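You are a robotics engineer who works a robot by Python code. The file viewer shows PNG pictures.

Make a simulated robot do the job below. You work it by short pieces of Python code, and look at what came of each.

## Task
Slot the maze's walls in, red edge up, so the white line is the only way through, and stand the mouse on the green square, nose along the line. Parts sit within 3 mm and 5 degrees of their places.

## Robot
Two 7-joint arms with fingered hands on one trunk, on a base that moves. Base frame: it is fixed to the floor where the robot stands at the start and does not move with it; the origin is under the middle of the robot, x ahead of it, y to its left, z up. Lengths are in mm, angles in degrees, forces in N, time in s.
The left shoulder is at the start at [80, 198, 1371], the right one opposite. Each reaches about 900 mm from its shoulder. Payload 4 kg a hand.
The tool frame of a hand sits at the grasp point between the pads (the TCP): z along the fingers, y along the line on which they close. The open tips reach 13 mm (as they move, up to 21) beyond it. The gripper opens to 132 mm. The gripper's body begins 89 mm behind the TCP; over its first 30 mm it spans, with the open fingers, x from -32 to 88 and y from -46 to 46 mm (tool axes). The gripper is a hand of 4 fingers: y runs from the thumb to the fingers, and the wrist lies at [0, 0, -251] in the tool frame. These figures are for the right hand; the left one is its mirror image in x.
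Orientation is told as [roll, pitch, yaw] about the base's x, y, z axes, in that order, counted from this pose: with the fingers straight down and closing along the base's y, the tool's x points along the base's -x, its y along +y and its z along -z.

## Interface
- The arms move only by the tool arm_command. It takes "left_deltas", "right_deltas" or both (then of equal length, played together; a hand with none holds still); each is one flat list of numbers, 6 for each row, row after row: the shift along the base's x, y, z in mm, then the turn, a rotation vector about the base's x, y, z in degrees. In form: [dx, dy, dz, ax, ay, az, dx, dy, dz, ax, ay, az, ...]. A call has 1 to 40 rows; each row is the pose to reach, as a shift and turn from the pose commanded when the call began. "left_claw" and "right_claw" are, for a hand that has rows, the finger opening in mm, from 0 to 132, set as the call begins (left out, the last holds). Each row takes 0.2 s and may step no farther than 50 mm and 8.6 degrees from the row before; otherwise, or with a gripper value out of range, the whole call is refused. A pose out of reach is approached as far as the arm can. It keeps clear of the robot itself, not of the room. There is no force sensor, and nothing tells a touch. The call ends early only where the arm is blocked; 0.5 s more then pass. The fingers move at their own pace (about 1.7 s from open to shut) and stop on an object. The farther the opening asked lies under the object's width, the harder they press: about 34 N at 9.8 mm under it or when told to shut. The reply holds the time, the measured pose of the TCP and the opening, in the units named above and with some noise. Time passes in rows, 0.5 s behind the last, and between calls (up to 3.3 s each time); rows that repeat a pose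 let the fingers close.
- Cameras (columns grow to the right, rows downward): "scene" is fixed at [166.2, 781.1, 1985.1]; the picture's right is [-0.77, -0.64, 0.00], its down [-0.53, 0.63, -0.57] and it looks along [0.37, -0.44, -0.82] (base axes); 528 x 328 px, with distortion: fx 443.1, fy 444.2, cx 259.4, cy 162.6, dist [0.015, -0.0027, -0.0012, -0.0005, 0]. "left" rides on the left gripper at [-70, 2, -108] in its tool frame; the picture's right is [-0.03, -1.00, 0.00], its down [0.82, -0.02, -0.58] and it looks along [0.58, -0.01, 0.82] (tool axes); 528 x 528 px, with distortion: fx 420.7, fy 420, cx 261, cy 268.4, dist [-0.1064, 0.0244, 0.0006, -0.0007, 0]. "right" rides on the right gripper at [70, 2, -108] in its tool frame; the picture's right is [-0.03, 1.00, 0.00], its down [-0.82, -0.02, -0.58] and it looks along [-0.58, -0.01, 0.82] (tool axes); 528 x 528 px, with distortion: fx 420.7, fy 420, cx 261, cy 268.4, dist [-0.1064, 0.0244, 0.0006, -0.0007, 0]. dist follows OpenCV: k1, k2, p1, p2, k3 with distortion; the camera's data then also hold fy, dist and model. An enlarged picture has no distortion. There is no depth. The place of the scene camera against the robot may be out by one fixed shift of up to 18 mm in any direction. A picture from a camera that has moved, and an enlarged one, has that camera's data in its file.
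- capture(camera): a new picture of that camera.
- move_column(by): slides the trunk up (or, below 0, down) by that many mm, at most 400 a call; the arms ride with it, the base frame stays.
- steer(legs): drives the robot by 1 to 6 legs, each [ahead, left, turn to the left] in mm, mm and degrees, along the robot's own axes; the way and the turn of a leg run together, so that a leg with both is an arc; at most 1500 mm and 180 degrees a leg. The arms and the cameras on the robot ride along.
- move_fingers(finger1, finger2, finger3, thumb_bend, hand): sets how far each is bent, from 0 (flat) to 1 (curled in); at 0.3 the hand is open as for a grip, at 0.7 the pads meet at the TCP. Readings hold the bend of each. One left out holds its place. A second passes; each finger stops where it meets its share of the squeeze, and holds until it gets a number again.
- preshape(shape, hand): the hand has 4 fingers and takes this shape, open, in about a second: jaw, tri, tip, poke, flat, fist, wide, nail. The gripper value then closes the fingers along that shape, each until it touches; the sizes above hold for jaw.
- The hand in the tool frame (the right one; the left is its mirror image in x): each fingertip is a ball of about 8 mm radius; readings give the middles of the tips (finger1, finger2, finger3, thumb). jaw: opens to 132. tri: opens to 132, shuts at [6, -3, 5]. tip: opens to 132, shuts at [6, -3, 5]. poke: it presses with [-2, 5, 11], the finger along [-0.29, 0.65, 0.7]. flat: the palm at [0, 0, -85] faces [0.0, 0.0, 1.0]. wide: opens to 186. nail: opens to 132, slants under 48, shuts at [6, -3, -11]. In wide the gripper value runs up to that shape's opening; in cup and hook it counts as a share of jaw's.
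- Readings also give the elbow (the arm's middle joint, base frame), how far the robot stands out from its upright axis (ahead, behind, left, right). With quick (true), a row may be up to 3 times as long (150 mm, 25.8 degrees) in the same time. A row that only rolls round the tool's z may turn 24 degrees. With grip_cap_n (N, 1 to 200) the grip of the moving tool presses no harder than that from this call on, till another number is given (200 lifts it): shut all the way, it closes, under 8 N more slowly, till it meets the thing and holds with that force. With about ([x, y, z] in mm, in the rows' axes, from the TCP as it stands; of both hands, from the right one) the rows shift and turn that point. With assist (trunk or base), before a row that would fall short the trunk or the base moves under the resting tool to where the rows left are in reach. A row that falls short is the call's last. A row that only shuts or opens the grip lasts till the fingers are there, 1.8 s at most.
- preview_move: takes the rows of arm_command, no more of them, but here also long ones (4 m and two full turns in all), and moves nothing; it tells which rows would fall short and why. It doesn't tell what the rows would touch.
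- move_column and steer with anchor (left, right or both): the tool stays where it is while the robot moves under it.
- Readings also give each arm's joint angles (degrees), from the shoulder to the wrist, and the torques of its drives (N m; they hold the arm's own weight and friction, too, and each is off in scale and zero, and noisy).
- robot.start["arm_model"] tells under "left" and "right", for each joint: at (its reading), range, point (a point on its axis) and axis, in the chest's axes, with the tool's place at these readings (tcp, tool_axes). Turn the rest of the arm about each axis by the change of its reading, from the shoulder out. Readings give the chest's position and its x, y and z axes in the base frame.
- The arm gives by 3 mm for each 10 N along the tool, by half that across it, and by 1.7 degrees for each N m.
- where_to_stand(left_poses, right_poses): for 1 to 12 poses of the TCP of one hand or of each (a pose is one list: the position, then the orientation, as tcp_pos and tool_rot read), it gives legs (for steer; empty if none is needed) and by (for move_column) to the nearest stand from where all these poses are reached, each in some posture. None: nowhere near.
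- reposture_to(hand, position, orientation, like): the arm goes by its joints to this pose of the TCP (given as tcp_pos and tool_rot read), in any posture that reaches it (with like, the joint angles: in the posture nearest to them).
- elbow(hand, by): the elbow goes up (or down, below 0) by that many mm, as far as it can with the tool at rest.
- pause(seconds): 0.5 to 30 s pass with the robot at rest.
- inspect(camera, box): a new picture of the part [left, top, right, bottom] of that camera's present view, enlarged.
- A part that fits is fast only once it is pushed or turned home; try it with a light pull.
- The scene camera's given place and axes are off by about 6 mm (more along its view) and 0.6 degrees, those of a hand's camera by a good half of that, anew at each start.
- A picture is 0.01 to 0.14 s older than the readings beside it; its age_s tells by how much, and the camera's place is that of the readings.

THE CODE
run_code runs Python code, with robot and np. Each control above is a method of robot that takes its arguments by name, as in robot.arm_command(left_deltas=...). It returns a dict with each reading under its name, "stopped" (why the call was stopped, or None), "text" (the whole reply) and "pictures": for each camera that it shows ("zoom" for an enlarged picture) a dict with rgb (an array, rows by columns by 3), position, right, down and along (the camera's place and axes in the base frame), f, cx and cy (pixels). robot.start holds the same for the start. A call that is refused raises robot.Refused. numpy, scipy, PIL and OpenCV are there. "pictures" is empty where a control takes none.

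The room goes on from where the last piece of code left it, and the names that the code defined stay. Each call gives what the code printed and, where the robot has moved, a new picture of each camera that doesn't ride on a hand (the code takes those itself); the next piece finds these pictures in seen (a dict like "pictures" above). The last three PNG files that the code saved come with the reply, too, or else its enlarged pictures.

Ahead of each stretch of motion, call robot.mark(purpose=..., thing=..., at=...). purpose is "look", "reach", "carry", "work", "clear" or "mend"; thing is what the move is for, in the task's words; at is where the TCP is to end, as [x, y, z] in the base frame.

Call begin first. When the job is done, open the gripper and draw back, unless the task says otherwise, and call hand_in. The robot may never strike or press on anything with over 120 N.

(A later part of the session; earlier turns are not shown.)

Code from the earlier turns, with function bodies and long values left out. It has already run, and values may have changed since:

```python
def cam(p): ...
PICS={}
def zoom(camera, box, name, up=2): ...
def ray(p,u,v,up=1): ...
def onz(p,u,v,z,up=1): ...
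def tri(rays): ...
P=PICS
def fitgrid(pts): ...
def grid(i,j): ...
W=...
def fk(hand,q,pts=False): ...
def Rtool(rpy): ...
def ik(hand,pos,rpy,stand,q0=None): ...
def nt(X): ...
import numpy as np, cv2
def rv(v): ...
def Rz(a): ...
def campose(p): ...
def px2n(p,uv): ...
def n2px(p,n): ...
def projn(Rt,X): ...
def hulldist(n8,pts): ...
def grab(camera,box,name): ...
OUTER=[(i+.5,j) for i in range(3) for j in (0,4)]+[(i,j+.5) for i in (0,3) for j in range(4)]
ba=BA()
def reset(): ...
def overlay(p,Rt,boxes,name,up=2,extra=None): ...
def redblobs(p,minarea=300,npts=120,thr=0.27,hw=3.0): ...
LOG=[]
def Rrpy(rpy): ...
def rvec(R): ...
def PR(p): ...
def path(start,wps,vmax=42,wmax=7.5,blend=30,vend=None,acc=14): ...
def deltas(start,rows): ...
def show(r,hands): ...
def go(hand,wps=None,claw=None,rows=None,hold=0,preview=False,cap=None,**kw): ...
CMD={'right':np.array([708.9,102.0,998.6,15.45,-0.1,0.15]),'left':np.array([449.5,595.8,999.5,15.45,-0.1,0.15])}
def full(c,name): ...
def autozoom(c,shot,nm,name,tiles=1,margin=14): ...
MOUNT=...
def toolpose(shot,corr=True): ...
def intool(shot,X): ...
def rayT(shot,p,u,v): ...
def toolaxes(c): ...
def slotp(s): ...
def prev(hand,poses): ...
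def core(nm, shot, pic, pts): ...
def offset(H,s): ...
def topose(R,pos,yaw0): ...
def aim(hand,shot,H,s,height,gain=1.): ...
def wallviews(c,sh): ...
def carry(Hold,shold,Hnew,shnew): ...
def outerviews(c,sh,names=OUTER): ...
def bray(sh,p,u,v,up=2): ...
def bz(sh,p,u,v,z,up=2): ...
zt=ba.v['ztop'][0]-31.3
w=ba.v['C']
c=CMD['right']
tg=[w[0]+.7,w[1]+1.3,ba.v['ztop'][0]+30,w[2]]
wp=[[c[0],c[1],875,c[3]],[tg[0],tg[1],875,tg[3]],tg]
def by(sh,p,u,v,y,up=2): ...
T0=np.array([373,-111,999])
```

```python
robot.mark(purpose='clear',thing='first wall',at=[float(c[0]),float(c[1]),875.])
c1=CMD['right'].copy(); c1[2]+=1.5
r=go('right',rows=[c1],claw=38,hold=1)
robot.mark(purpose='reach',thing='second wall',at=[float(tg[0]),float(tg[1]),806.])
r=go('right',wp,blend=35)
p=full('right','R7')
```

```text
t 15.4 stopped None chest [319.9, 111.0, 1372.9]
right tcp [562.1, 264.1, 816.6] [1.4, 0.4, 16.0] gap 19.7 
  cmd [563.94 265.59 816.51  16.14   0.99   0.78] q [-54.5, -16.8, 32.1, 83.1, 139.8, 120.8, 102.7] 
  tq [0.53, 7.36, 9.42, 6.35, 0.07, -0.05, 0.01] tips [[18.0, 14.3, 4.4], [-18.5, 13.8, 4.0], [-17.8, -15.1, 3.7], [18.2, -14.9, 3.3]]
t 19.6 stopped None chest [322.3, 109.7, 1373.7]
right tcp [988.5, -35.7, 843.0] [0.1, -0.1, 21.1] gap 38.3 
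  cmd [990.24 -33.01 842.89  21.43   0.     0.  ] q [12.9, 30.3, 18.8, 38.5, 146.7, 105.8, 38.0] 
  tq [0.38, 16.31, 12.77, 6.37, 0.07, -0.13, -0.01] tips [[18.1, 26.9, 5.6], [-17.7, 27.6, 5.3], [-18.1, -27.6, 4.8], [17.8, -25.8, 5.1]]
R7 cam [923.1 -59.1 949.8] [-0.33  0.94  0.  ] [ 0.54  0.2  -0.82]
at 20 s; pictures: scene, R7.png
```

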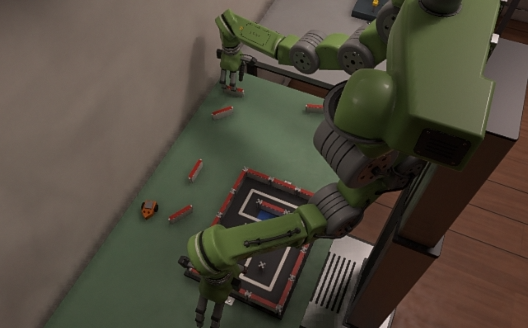

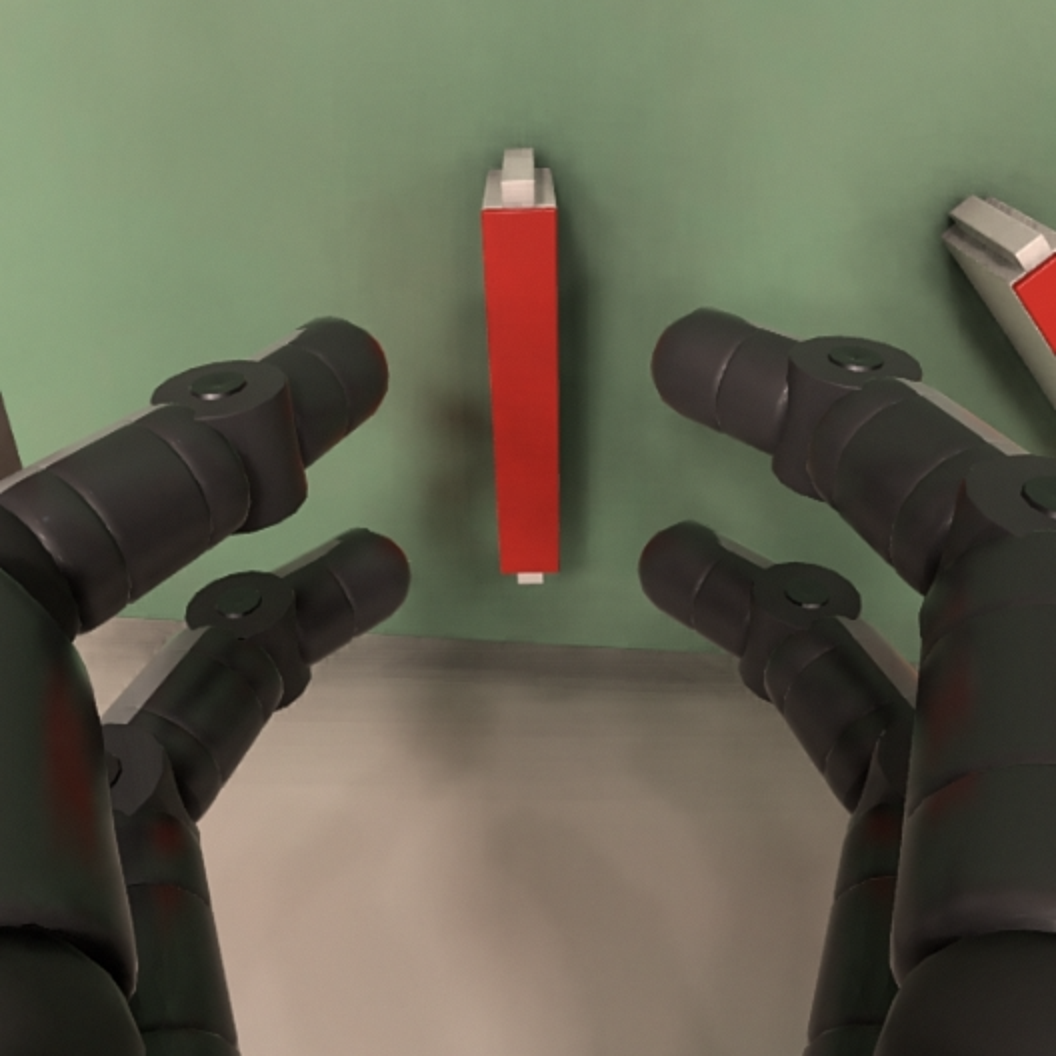

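```python
FMID={'right':np.array([0.5,-0.1])}
def pickmeasure(hand,sh,nm):
    ba.shot(sh,hand,PICS[sh],sig=(.8,.8,.8,.1,.1,.1))
    for z in autozoom(hand,sh,nm,sh+nm,2,margin=18): ba.addpic(sh,z,[nm],minarea=2000,tol=6)
    for fs in(30,8,3,1.5): ba.solve(free=['n_'+sh,nm],fs=fs)
    ba.report(keys=['n_'+sh,nm],shots=[sh])
    R,t=ba.pose(nm); Rt,tp=toolpose(sh); v=intool(sh,t); x=Rt.T@R[:,0]; ang=np.degrees(np.arctan(x[1]/x[0]))
    print('wall in tool',v,'angle',ang,'off',tp-CMD[hand][:3]); return v,ang
for k,(u,v) in enumerate([(425,300),(103,275),(402,277),(126,272)]):
    o,d=rayT('R2',P[f'tip{k}'],u,v); print('inner',k,o+d*(4.8-o[2])/d[2])
v,ang=pickmeasure('right','R7','C')
def grasp(hand,v,ang,depth=5):
    c=CMD[hand].copy(); assert np.abs(v[:2]).max()<5 and abs(ang)<3
    c[:3]+=toolaxes(c)@np.array([v[0]-FMID[hand][0],v[1]-FMID[hand][1],v[2]+depth]); c[3]-=ang
    go(hand,[c],claw=28,vmax=25); return go(hand,claw=0)
r=grasp('right',v,ang)
p=full('right','R8')
```

```text
inner 0 [ 18.09 -21.48   4.8 ]
inner 1 [19.61 20.3   4.8 ]
inner 2 [-18.12 -21.03   4.8 ]
inner 3 [-17.58  20.34   4.8 ]
n_R7 [-0.19  0.84  0.38  0.05 -0.03 -0.02] +- [0.2  0.23 0.21 0.09 0.09 0.06]
C [989.54 -34.31  21.45] +- [0.06 0.03 0.06]
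R7 C:0.1 C:0.1
wall in tool [-0.55  0.12 29.41] angle -0.5160042756303266 off [-1.18 -1.71 -0.59]
t 20.7 stopped None chest [322.6, 109.6, 1373.7]
right tcp [990.3, -34.0, 807.4] [0.1, 0.0, 21.5] gap 26.6 
  cmd [991.13 -32.42 808.48  21.94   0.     0.  ] q [12.8, 35.4, 11.2, 33.9, 150.9, 96.4, 41.9] 
  tq [0.2, 17.77, 12.41, 6.43, 0.03, 0.02, -0.07] tips [[18.1, 21.9, 4.6], [-18.4, 20.9, 4.4], [-18.1, -22.2, 5.5], [18.4, -21.9, 5.0]]
t 22.0 stopped None chest [322.7, 109.6, 1373.6]
right tcp [990.6, -34.4, 807.3] [0.1, 0.1, 22.1] gap 7.1 
  cmd [991.13 -32.42 808.48  21.94   0.     0.  ] q [12.8, 35.6, 11.1, 33.7, 150.9, 96.3, 41.4] 
  tq [0.82, 17.42, 12.13, 6.01, 0.01, -0.06, -0.01] tips [[17.8, 11.1, 4.6], [-18.0, 10.1, 6.3], [-18.1, -11.3, 3.5], [19.2, -10.0, 5.0]]
R8 cam [925.4 -59.2 916.2] [-0.35  0.94  0.  ] [ 0.54  0.2  -0.82]
at 22 s; pictures: scene, R8.png
```

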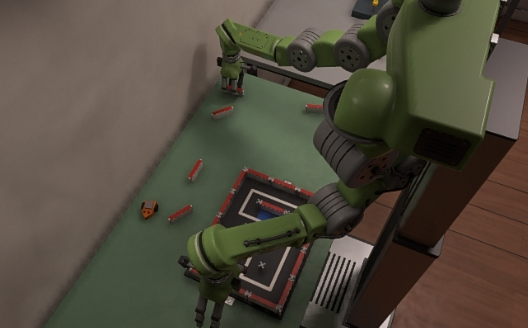

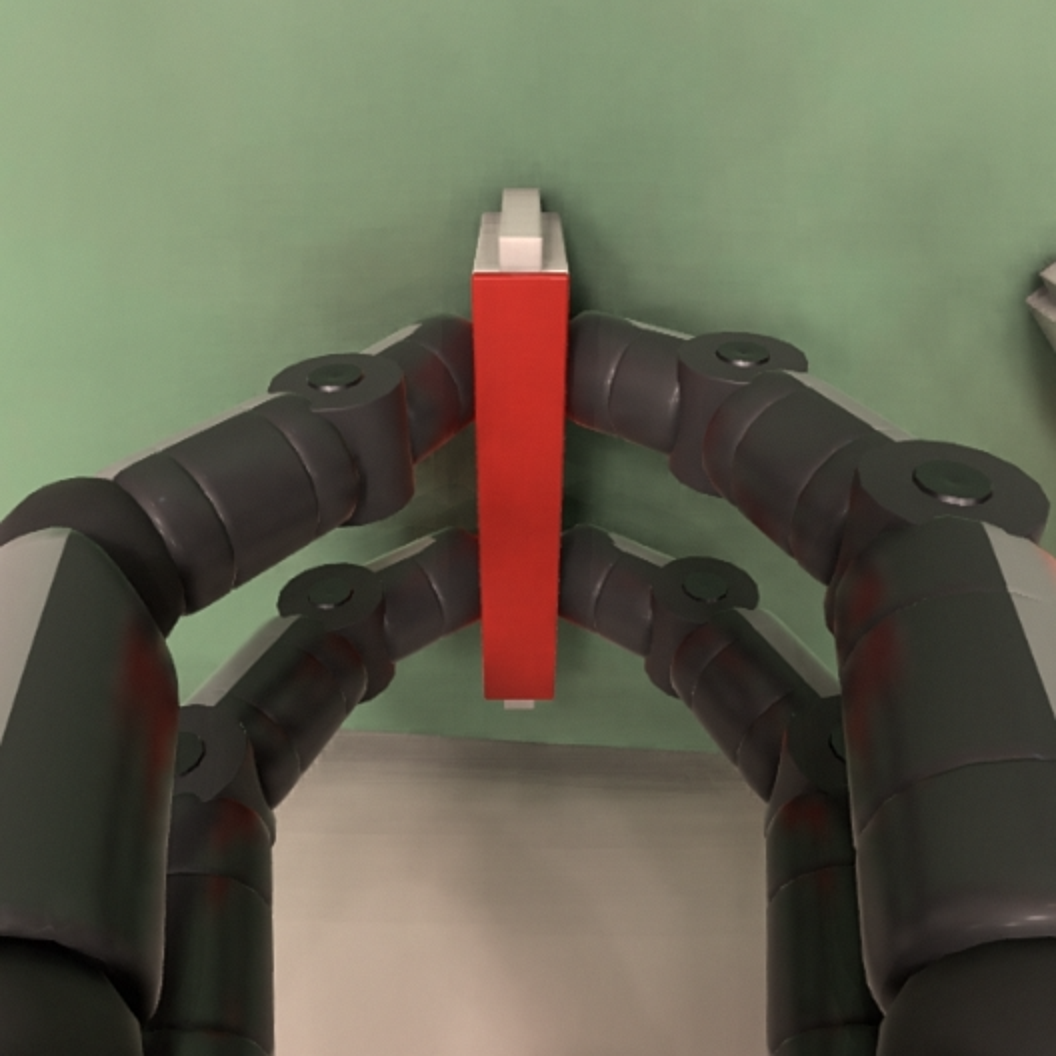

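```python
ma=ba.v['maze'][2]
def carryto(hand,s,yaw,thing,off=(-2.7,-1.2),zc=878,zh=857,via=(),preview=False):
    x=slotp(s); c=CMD[hand]; X=[x[0]-off[0],x[1]-off[1]]
    wp=[[c[0],c[1],zc,c[3]],*via,[*X,zc,yaw],[*X,zh,yaw]]
    if preview: return go(hand,wp,blend=35,preview=True)
    robot.mark(purpose='carry',thing=thing,at=[float(x[0]),float(x[1]),818.])
    return go(hand,wp,blend=35)
def wallviews(c,sh):
    zoom(c,[205,35,315,145],sh+'a'); zoom(c,[205,335,325,455],sh+'b')
    grab(c,[190,125,330,265],sh+'w0'); grab(c,[200,240,325,365],sh+'w1')
r=carryto('right','S5',ma+.5,'second wall')
p=full('right','R9'); wallviews('right','R9')
```

```text
t 26.4 stopped None chest [320.7, 111.8, 1372.1]
right tcp [539.0, 351.8, 856.5] [-0.1, -0.2, 16.0] gap 7.9 
  cmd [539.94 351.62 857.    15.93   0.     0.  ] q [-62.4, 0.5, 28.0, 74.7, 133.2, 129.5, 105.0] 
  tq [0.92, 10.59, 10.6, 6.54, 0.2, -0.13, -0.02] tips [[17.8, 11.1, 4.6], [-18.0, 10.1, 6.3], [-18.1, -11.3, 3.5], [19.2, -10.2, 3.3]]
R9 cam [470.6 333.4 965.1] [-0.25  0.97 -0.  ] [ 0.56  0.14 -0.81]
R9a 4.49 times; it has an f, cx and cy of its own 1889.7 268.2 1088.7 (528, 528, 3)
R9b 4.25 times; it has an f, cx and cy of its own 1785.9 246.1 -284.1 (528, 528, 3)
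at 26 s; pictures: scene, R9.png, R9a.png, R9b.png
```

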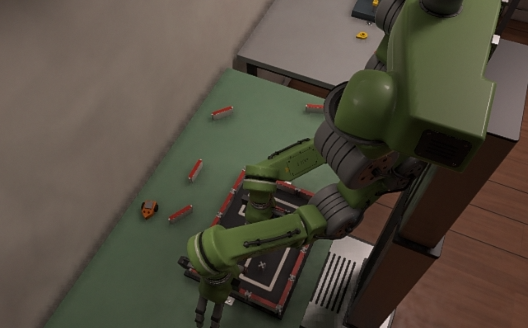

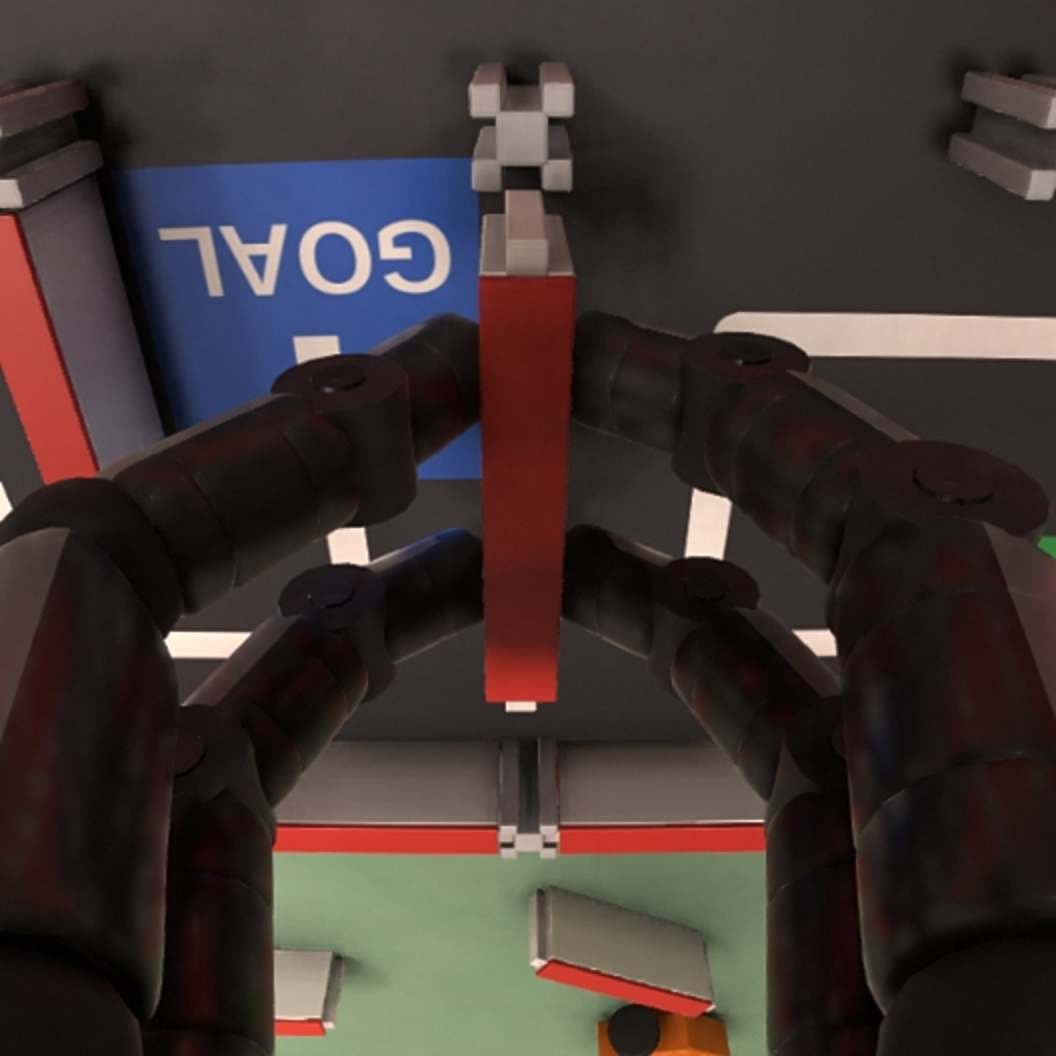

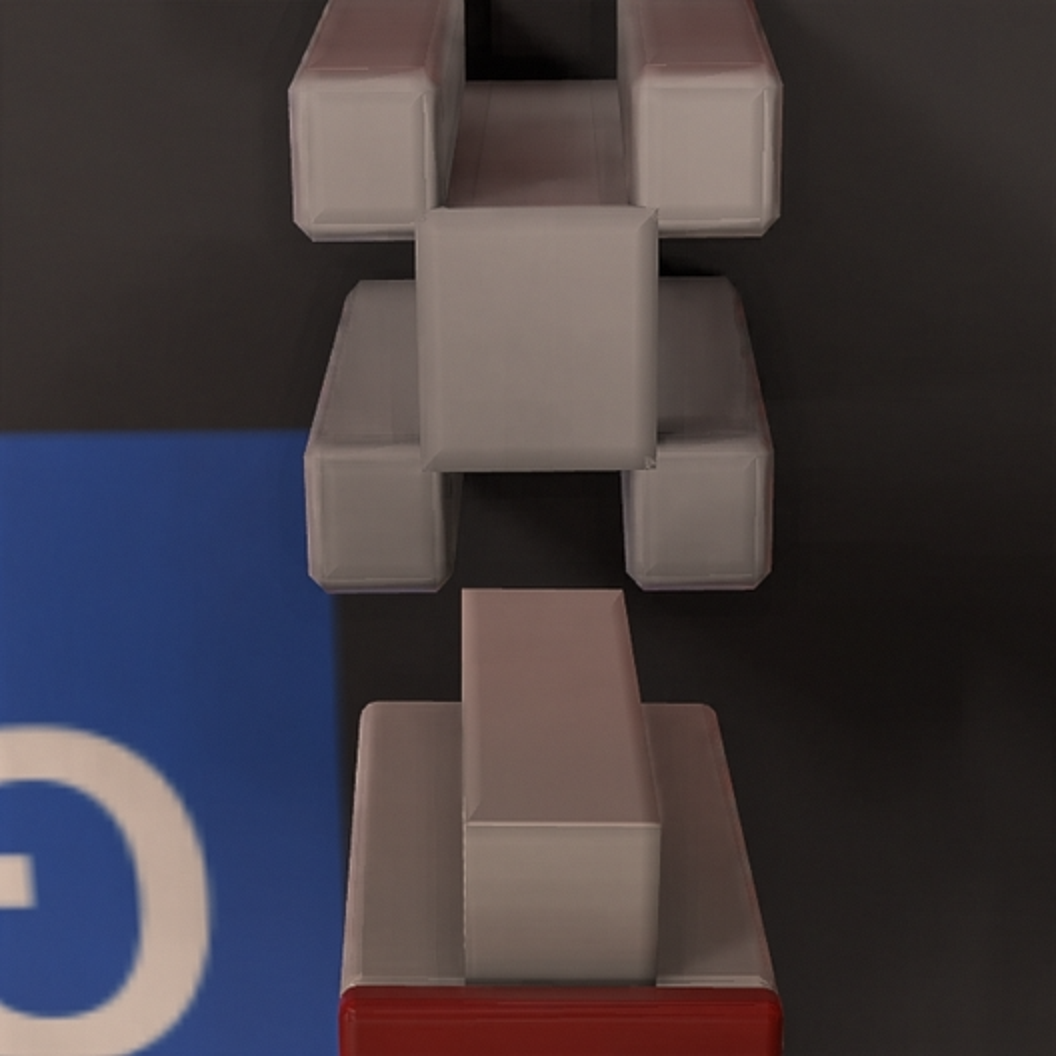

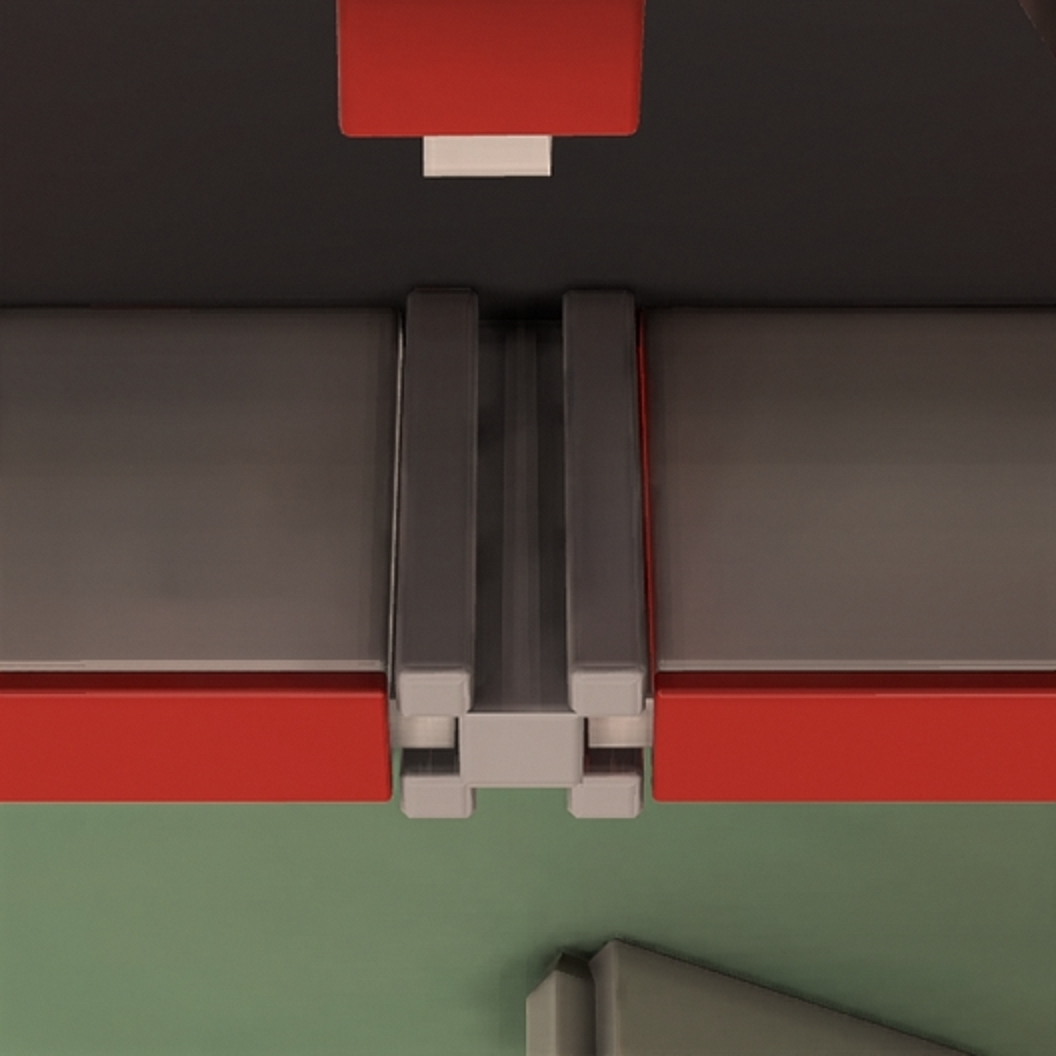

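```python
def corek(nm,shot,pic,pts,k=0):
    cs=[(-1,-1),(-1,1),(1,1),(1,-1)]; R=Rz(90*k)[:2,:2]
    L=[(('post',*np.round(R@np.array(c_))),q) for c_,q in zip(cs,pts) if q is not None]
    ba.addpts(shot,P[pic],nm,L)
def heldmeasure(hand,sh,s,near,far,tt,tb,bb,ft,k=0,names=OUTER):
    H='H'+sh; ba.shot(sh,hand,P[sh],sig=(.8,.8,.8,.1,.1,.1))
    Rt,tp=toolpose(sh); hp=tp+Rt@np.array([0,0,-7]); ba.add(H,[*hp,0,0,ma+90*k],[10,10,10,3,3,5])
    corek(near[0],sh,sh+'a',near[1],k)
    if far: corek(far[0],sh,sh+'b',far[1],k)
    ba.addpts(sh,P[sh+'a'],H,[(('tt',-1,-1),tt[0]),(('tt',-1,1),tt[1]),(('tb',-1,-1),tb[0]),(('tb',-1,1),tb[1]),(('bb',-1,-1),bb[0]),(('bb',-1,1),bb[1])])
    ba.addpts(sh,P[sh+'b'],H,[(('tt',1,-1),ft[0]),(('tt',1,1),ft[1])])
    ba.solve(free=['n_'+sh,H],fs=30)
    for n in ['w0','w1']: ba.addpic(sh,P[sh+n],[H],minarea=3000,tol=2)
    ba.addpic(sh,P[sh+'b'],names,minarea=3000,tol=2)
    outerviews(hand,sh,names)
    for fs in(15,4,1.5): ba.solve(free=['n_'+sh,H],fs=fs)
    ba.report(keys=['n_'+sh,H],shots=[sh]); offset(H,s); print('off',toolpose(sh)[1]-CMD[hand][:3],'in tool',intool(sh,ba.pose(H)[1]))
heldmeasure('right','R9','S5',((2,2),[(416,211),(658,208),(656,469),(423,473)]),((0,2),[(460,714),(583,713),(583,786),(461,787)]),
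  [(465,823),(661,822)],[(462,589),(623,589)],[(362,703),(716,704)],[(424,177),(551,175)],names=OUTER+['F'])
zoom('right',[285,450,373,528],'R9m');
```

```text
[('F', 1), ((0, 1.5), 1), ((0, 2.5), 1)]
n_R9 [-0.26 -0.1  -0.57 -0.01  0.07  0.05] +- [0.04 0.06 0.08 0.02 0.02 0.01]
HR9 [538.11 350.61 863.49  -1.37  -0.41  14.2 ] +- [0.04 0.03 0.08 0.06 0.05 0.02]
R9 (2, 2):0.2 (0, 2):0.3 HR9:0.3 HR9:0.3 HR9:0.2 HR9:0.2 (0, 2.5):0.1 F:1.0 (0, 1.5):0.2 (0, 2.5):0.2
tongue bottom -1 [1.09 0.05 8.18]
tongue bottom 1 [ 1.08 -1.59  8.73]
top centre [ 0.89 -0.05 38.45] rot [-1.37 -0.39 -1.24]
off [-1.63 -0.99 -0.4 ] in tool [ 0.19  0.03 -6.88]
R9m 5.67 times; it has an f, cx and cy of its own 2386.4 -139.3 -1035.4 (528, 528, 3)
at 26 s; pictures: R9m.png
```

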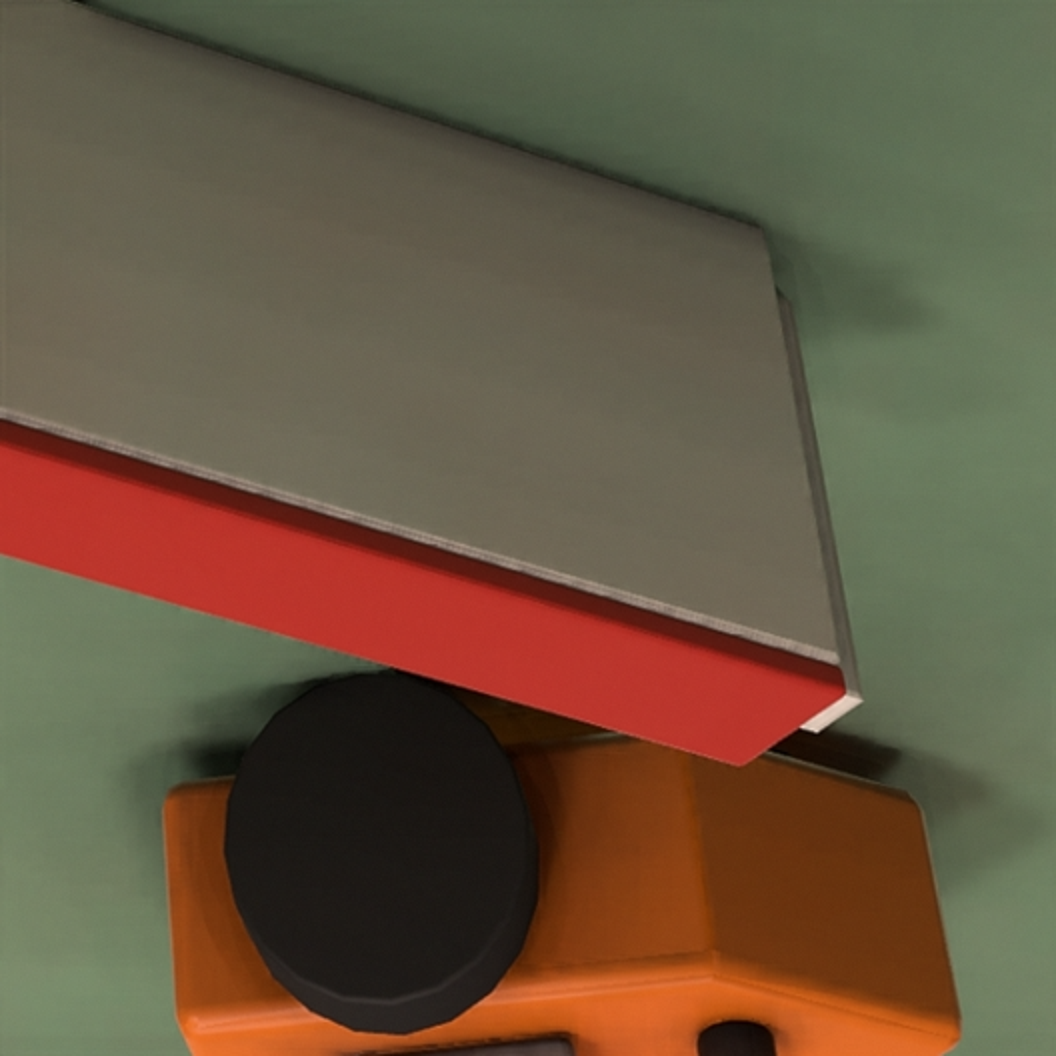

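```python
def insert(hand,sh,s,thing,press=1.5):
    H='H'+sh; c=aim(hand,sh,H,s,0.0); c0=CMD[hand].copy(); D=c0[2]-c[2]; free=D-31.5
    assert 3<free<14 and np.abs(c[:2]-c0[:2]).max()<6
    rows=[]
    for dz,f in [(free*.25,.7),(free*.55,1),(free*.85,1),(free+2,1),(free+7,1),(free+14,1),(free+21,1),(free+27,1),(D-1,1),(D+press,1)]:
        q=c0+(c-c0)*f; q[2]=c0[2]-dz; rows.append(q)
    robot.mark(purpose='carry',thing=thing,at=[float(x) for x in rows[-1][:3]])
    return go(hand,rows=rows)
r=insert('right','R9','S5','second wall')
p=full('right','R10'); wallviews('right','R10')
```

```text
shift [ -0.96  -0.04 -38.45] turn [1.22 0.74 1.24]
t 28.5 stopped None chest [320.7, 111.7, 1372.1]
right tcp [537.2, 351.7, 818.3] [1.5, 0.3, 17.2] gap 7.6 
  cmd [538.98 351.59 817.05  17.17   1.21   0.76] q [-61.9, 1.7, 22.2, 73.7, 140.8, 118.7, 110.0] 
  tq [0.54, 10.54, 9.61, 5.9, 0.22, -0.18, 0.0] tips [[17.8, 11.1, 4.6], [-18.0, 10.1, 6.3], [-18.1, -11.3, 3.5], [17.9, -9.2, 4.0]]
R10 cam [471.  330.2 926. ] [-0.27  0.96  0.03] [ 0.55  0.18 -0.82]
R10a 4.49 times; it has an f, cx and cy of its own 1889.7 268.2 1088.7 (528, 528, 3)
R10b 4.25 times; it has an f, cx and cy of its own 1785.9 246.1 -284.1 (528, 528, 3)
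at 29 s; pictures: scene, R10.png, R10a.png, R10b.png
```

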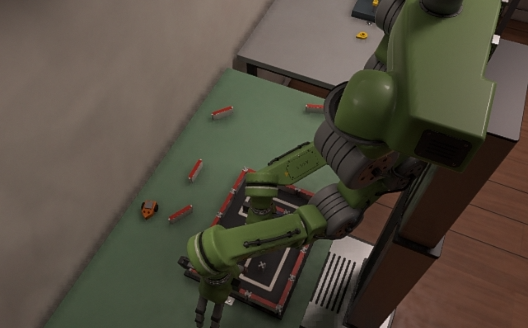

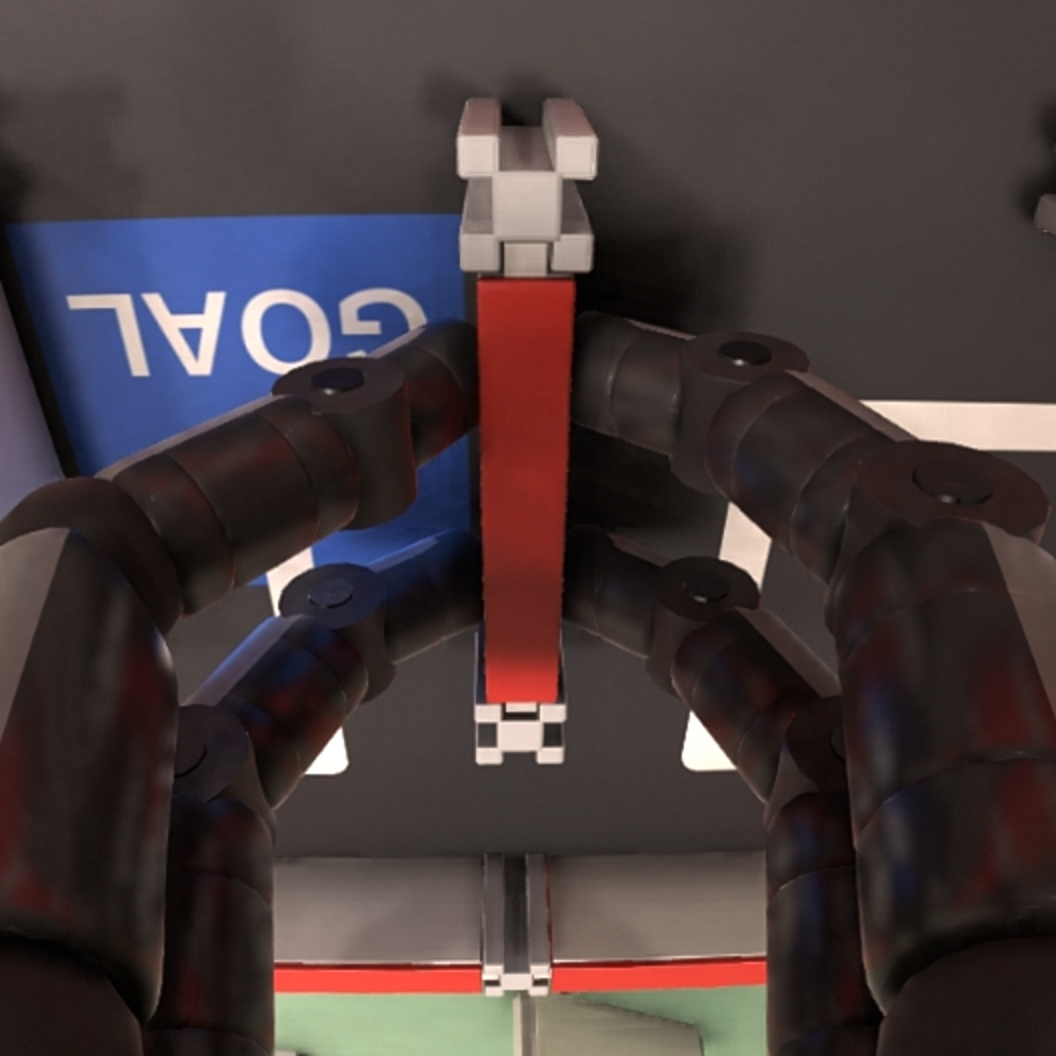

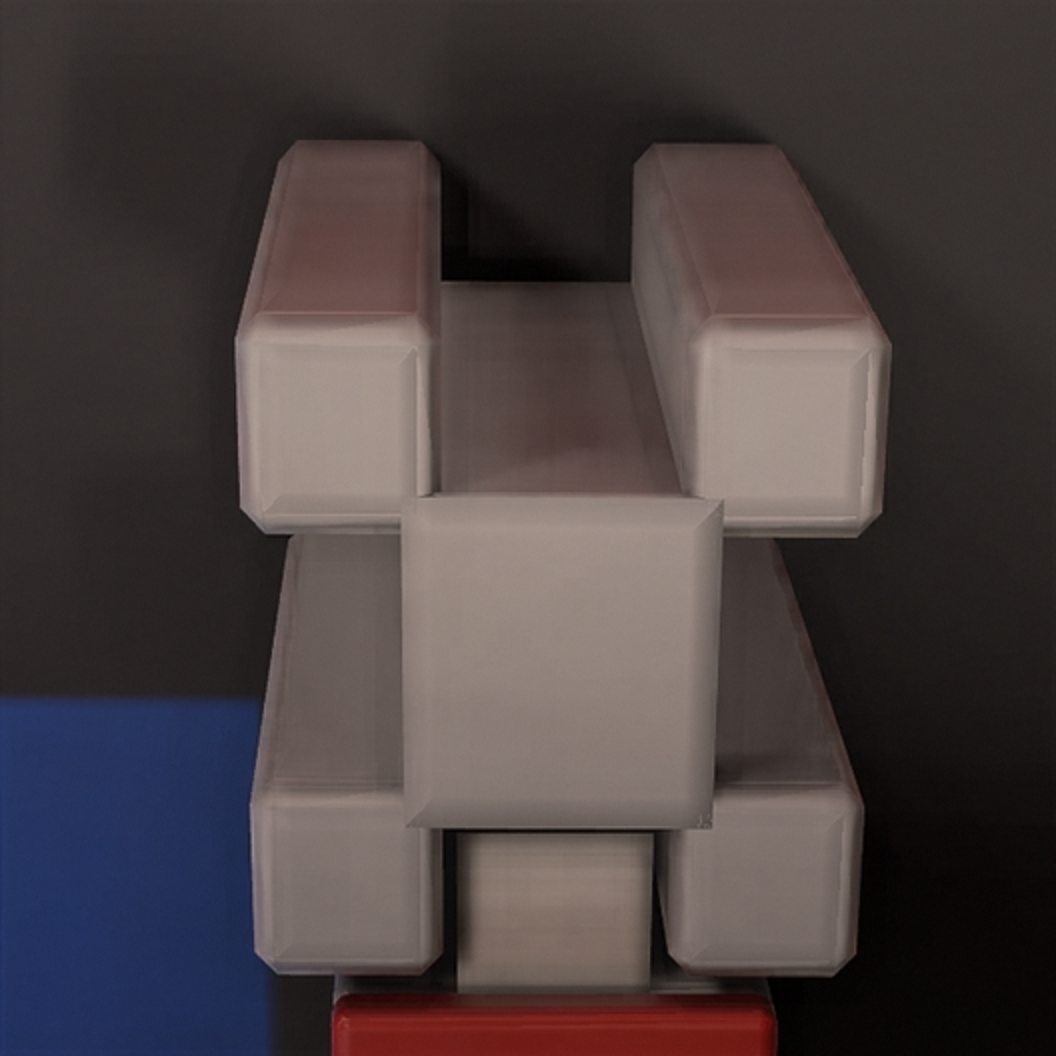

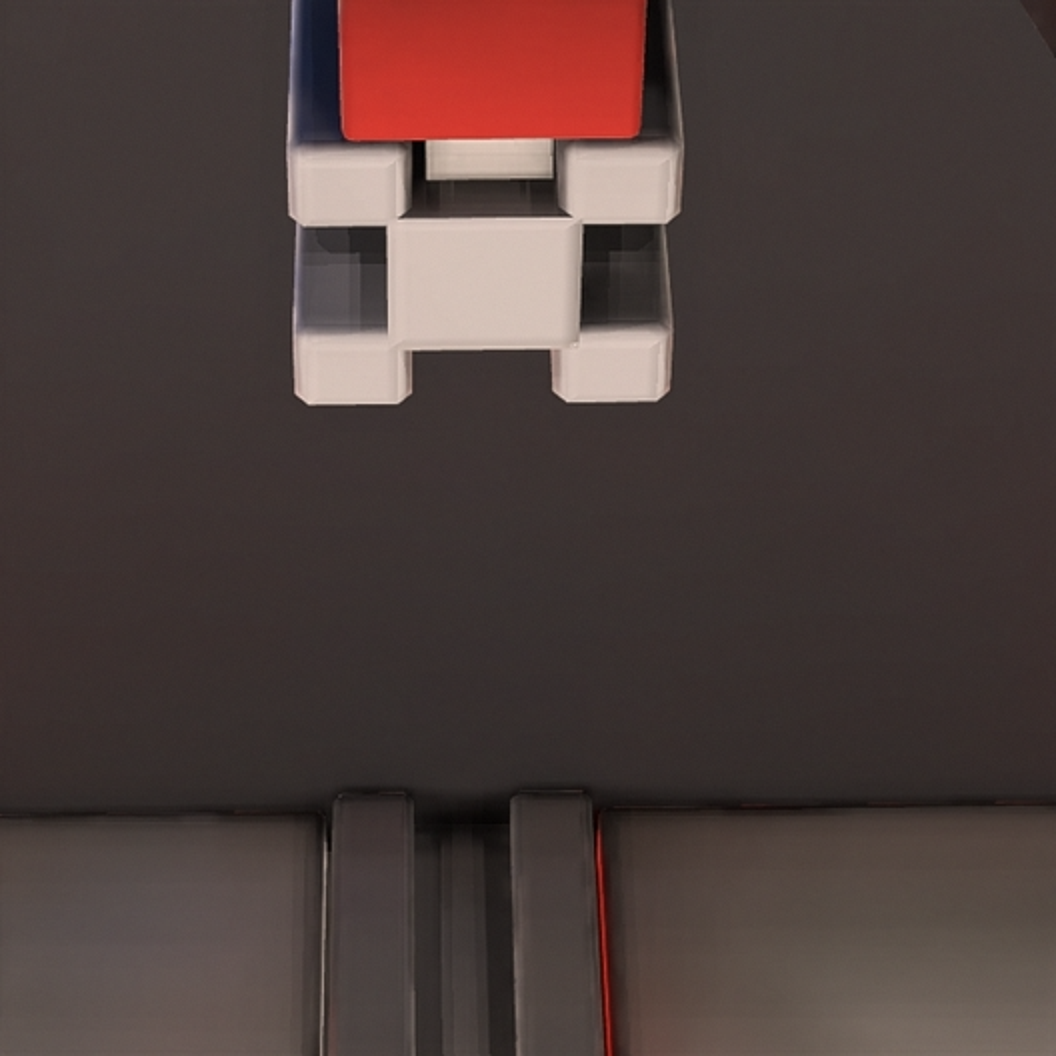

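```python
def seated(hand,sh,prevsh,s,near,far,tt,ft,k=0):
    H='H'+sh; ba.shot(sh,hand,P[sh],sig=(.8,.8,.8,.1,.1,.1)); carry('H'+prevsh,prevsh,H,sh)
    corek(near[0],sh,sh+'a',near[1],k); corek(far[0],sh,sh+'b',far[1],k)
    ba.addpts(sh,P[sh+'a'],H,[(('tt',-1,-1),tt[0]),(('tt',-1,1),tt[1])]); ba.addpts(sh,P[sh+'b'],H,[(('tt',1,-1),ft[0]),(('tt',1,1),ft[1])])
    ba.solve(free=['n_'+sh,H],fs=30)
    for n in ['w0','w1']: ba.addpic(sh,P[sh+n],[H],minarea=3000,tol=2)
    for fs in(15,4,1.5): ba.solve(free=['n_'+sh,H],fs=fs)
    ba.report(keys=['n_'+sh,H],shots=[sh]); offset(H,s); print('off',toolpose(sh)[1]-CMD[hand][:3],'in tool',intool(sh,ba.pose(H)[1]))
    return ba.pose(H)[1][2]-ba.v['maze'][3]
h=seated('right','R10','R9','S5',((2,2),[(402,497),(724,500),(713,828),(406,827)]),((1,2),[(387,220),(582,218),(580,347),(389,349)]),[(457,834),(653,834)],[(427,180),(553,179)])
assert abs(h)<1
def release(hand,thing,claw=36):
    c=CMD[hand]; robot.mark(purpose='clear',thing=thing,at=[float(c[0]),float(c[1]),875.])
    return go(hand,claw=claw)
def reach(hand,nm,thing,off=(-1,-1.5),yaw=None,via=(),preview=False):
    w=ba.v[nm]; c=CMD[hand]; yaw=w[2] if yaw is None else yaw
    tg=[w[0]-off[0],w[1]-off[1],ba.v['ztop'][0]+30,yaw]
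    wp=[[c[0],c[1],872,c[3]],*via,[tg[0],tg[1],872,tg[3]],tg]
    if preview: return go(hand,wp,blend=35,preview=True)
    robot.mark(purpose='reach',thing=thing,at=[float(tg[0]),float(tg[1]),808.])
    return go(hand,wp,blend=35)
release('right','second wall'); r=reach('right','A','third wall')
p=full('right','R11')
```

```text
n_R10 [-0.05 -0.98  0.48 -0.01 -0.04  0.14] +- [0.12 0.17 0.21 0.1  0.09 0.02]
HR10 [537.3  350.48 825.25   0.66   0.06  15.61] +- [0.07 0.03 0.16 0.58 0.14 0.03]
R10 (2, 2):0.2 (1, 2):0.4 HR10:0.4 HR10:0.3 HR10:0.3 HR10:0.3
tongue bottom -1 [  0.04   0.26 -29.74]
tongue bottom 1 [  0.04   0.5  -29.82]
top centre [0.07 0.04 0.22] rot [0.66 0.06 0.18]
off [-1.76 -0.91  1.19] in tool [ 0.01 -0.03 -7.01]
t 29.9 stopped None chest [320.6, 111.8, 1372.1]
right tcp [537.3, 350.9, 816.5] [1.5, 0.3, 17.2] gap 36.5 
  cmd [538.98 351.59 817.05  17.17   1.21   0.76] q [-62.0, 1.8, 22.0, 73.5, 141.0, 118.4, 110.2] 
  tq [0.43, 10.88, 10.42, 6.55, 0.12, -0.04, -0.01] tips [[18.2, 25.8, 5.1], [-17.8, 26.3, 4.6], [-17.9, -26.4, 5.2], [17.7, -26.1, 4.1]]
t 33.5 stopped stopped in row 13 (right hand): the arm was blocked (arm near the robot's body); the commanded pose is now the measured one chest [320.3, 110.1, 1368.4]
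right tcp [644.5, 10.8, 873.9] [0.6, -0.3, 28.3] gap 36.1 
  cmd [ 701.4  -159.5   842.89   34.09    0.      0.  ] q [-3.5, -46.3, 42.2, 108.8, 132.5, 131.8, 32.5] 
  tq [1.01, 1.05, 6.94, 6.01, 0.17, -0.13, -0.05] tips [[18.2, 25.8, 5.1], [-17.8, 26.3, 4.6], [-17.9, -26.4, 5.2], [17.7, -26.1, 4.1]]
R11 cam [582.6 -20.7 981.7] [-0.45  0.89  0.01] [ 0.51  0.27 -0.81]
at 34 s; pictures: scene, R11.png
```

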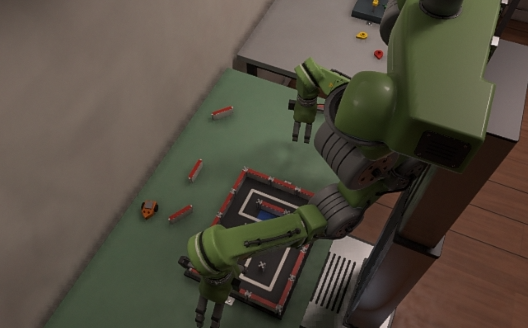

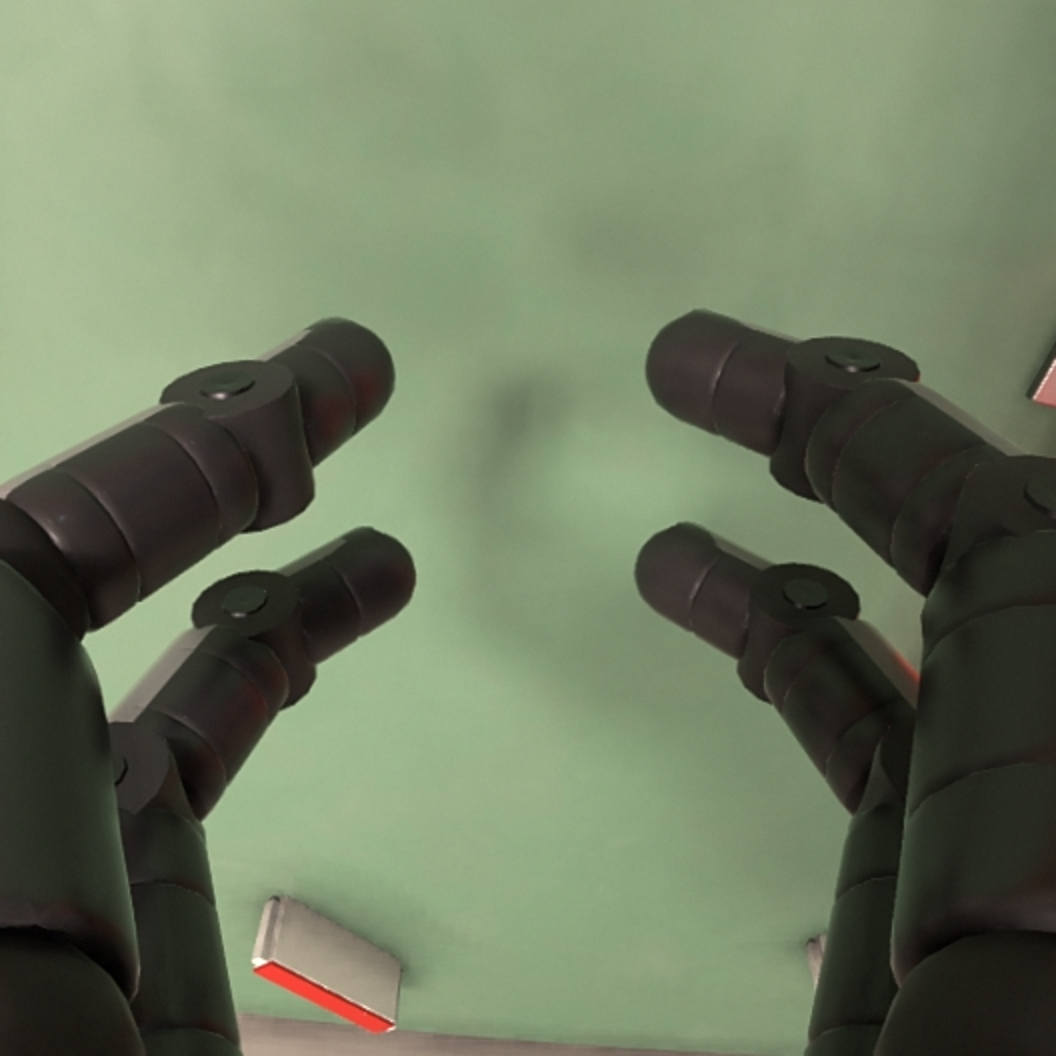

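```python
Rc,tc=campose(P['R11']); Rt=Rc@MOUNT['right'][0].T; tp=tc-Rt@MOUNT['right'][1]; print(tp)
CMD['right']=topose(Rrpy([0.6,-0.3,28.3]),(tp+[644.5,10.8,873.9])/2,28); print(CMD['right'])
w=ba.v['A']; tg=[w[0],w[1],ba.v['ztop'][0]+30,w[2]]
for via in ([[tg[0],tg[1],872,tg[3]]],[[720,-40,872,31],[tg[0]+5,tg[1]+10,865,tg[3]]]):
    go('right',via+[tg],blend=50,preview=True)
go('right',via+[tg,[tg[0],tg[1],807,tg[3]]],blend=50,preview=True)
```

```text
[645.08  11.94 874.  ]
[644.79  11.37 873.95  28.3    0.67   0.02]
8 rows every row is in reach
right fingertips at the last pose, as now bent (base frame): [[672.0, -150.0, 837.0], [701.0, -130.0, 837.0], [731.0, -173.0, 837.0], [701.0, -193.0, 837.0]]
9 rows every row is in reach
right fingertips at the last pose, as now bent (base frame): [[672.0, -150.0, 837.0], [701.0, -130.0, 837.0], [731.0, -173.0, 837.0], [701.0, -193.0, 837.0]]
9 rows every row is in reach
right fingertips at the last pose, as now bent (base frame): [[672.0, -150.0, 801.0], [701.0, -130.0, 801.0], [731.0, -173.0, 801.0], [701.0, -193.0, 801.0]]
at 34 s; pictures: scene
```

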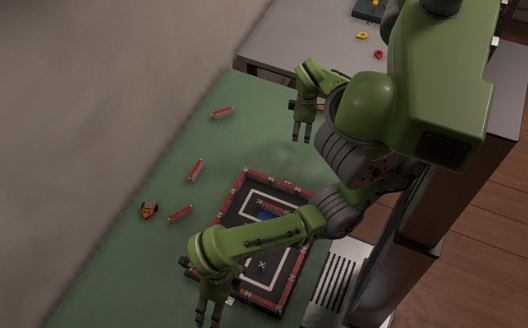

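```python
robot.mark(purpose='reach',thing='third wall',at=[float(tg[0]),float(tg[1]),808.])
r=go('right',via+[tg],blend=50)
assert r['stopped'] is None
p=full('right','R12'); v,ang=pickmeasure('right','R12','A')
```

```text
t 36.0 stopped None chest [319.9, 110.0, 1366.0]
right tcp [700.7, -163.6, 842.9] [0.0, 0.1, 33.8] gap 36.1 
  cmd [ 700.4  -161.    842.89   34.09    0.      0.  ] q [37.7, -35.5, 45.0, 91.9, 135.0, 126.8, -11.1] 
  tq [-0.17, 2.81, 8.87, 6.57, 0.02, -0.17, 0.1] tips [[18.2, 25.8, 5.1], [-17.8, 26.3, 4.6], [-17.9, -26.4, 5.2], [17.7, -26.1, 4.1]]
R12 cam [ 642.4 -199.9  951.3] [-0.54  0.84  0.  ] [ 0.49  0.31 -0.82]
n_R12 [-0.74  0.35 -1.14  0.01  0.03  0.01] +- [0.23 0.24 0.21 0.09 0.09 0.08]
A [ 700.41 -161.     34.1 ] +- [0.1  0.08 0.09]
R12 A:0.1 A:0.1
wall in tool [-0.52  0.97 29.14] angle -0.2692655681391412 off [ 0.21 -1.12 -0.86]
at 36 s; pictures: scene, R12.png
```

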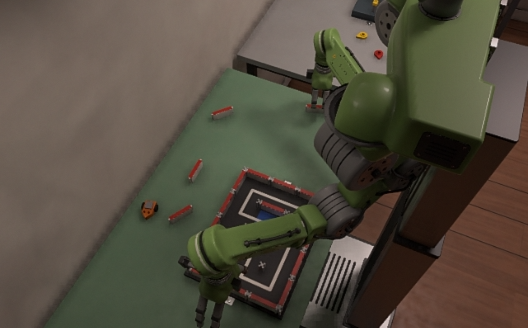

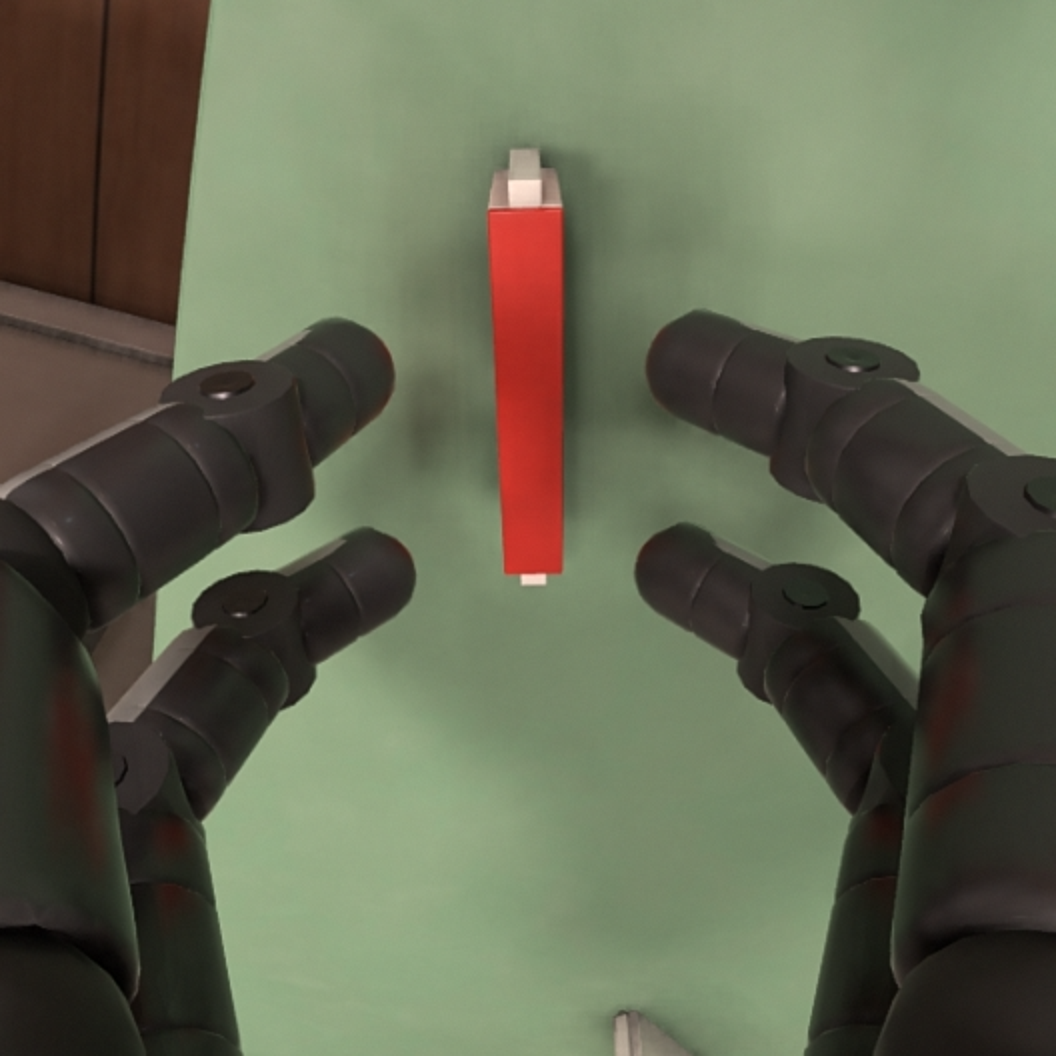

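```python
src6=r'''
def okrows(hand,rows):
    t=robot.preview_move(**{hand+'_deltas':deltas(CMD[hand],rows)})['text']
    if 'every row is in reach' not in t: raise RuntimeError(t)
_go=go
def go(hand,wps=None,claw=None,rows=None,hold=0,preview=False,cap=None,**kw):
    if preview: return _go(hand,wps,claw,rows,hold,True,cap,**kw)
    if rows is None and wps: rows=path(CMD[hand],wps,**kw)
    if rows is not None and len(rows)>3: okrows(hand,rows)
    r=_go(hand,None,claw,rows,hold,False,cap)
    if r['stopped']: raise RuntimeError(r['stopped'])
    return r
'''
exec(src6)
r=grasp('right',v,ang,depth=5.5)
p=full('right','R13')
assert 5<r['right_finger_gap']<14
r=carryto('right','S4',ma+.8,'third wall',off=(-.8,-.3),via=[[760,20,878,28]])
p=full('right','R14'); wallviews('right','R14')
```

```text
t 37.1 stopped None chest [320.0, 110.0, 1366.0]
right tcp [700.7, -161.5, 807.9] [0.1, 0.2, 34.3] gap 27.9 
  cmd [ 700.64 -159.55  808.26   34.36    0.      0.  ] q [37.4, -32.7, 39.3, 89.7, 139.6, 118.9, -6.6] 
  tq [0.81, 3.62, 8.16, 6.86, 0.16, -0.19, 0.01] tips [[18.1, 21.1, 4.6], [-18.3, 22.8, 5.4], [-17.4, -20.9, 5.6], [18.2, -23.0, 4.5]]
t 38.4 stopped None chest [320.0, 110.0, 1366.0]
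right tcp [700.7, -161.4, 807.6] [0.1, 0.2, 34.3] gap 7.2 
  cmd [ 700.64 -159.55  808.26   34.36    0.      0.  ] q [37.4, -32.7, 39.3, 89.7, 139.7, 118.9, -6.6] 
  tq [0.46, 4.26, 8.66, 6.52, 0.12, -0.14, 0.05] tips [[18.2, 11.8, 4.7], [-18.6, 12.0, 4.6], [-17.6, -10.5, 3.4], [18.3, -9.0, 4.8]]
R13 cam [ 642.6 -198.1  915.1] [-0.54  0.84  0.  ] [ 0.48  0.31 -0.82]
t 43.5 stopped None chest [320.8, 112.4, 1365.4]
right tcp [625.5, 373.6, 854.9] [0.0, 0.1, 16.2] gap 8.0 
  cmd [624.79 374.68 857.    16.23   0.     0.  ] q [-52.4, 14.0, 17.8, 70.2, 134.6, 127.6, 96.3] 
  tq [0.65, 13.29, 11.27, 6.61, 0.07, 0.02, -0.04] tips [[18.7, 12.3, 3.4], [-18.6, 12.0, 4.6], [-17.9, -9.2, 4.2], [18.8, -8.7, 3.7]]
R14 cam [557.5 356.4 963.1] [-0.25  0.97  0.  ] [ 0.56  0.15 -0.82]
R14a 4.49 times; it has an f, cx and cy of its own 1889.7 268.2 1088.7 (528, 528, 3)
R14b 4.25 times; it has an f, cx and cy of its own 1785.9 246.1 -284.1 (528, 528, 3)
at 44 s; pictures: scene, R14.png, R14a.png, R14b.png
```

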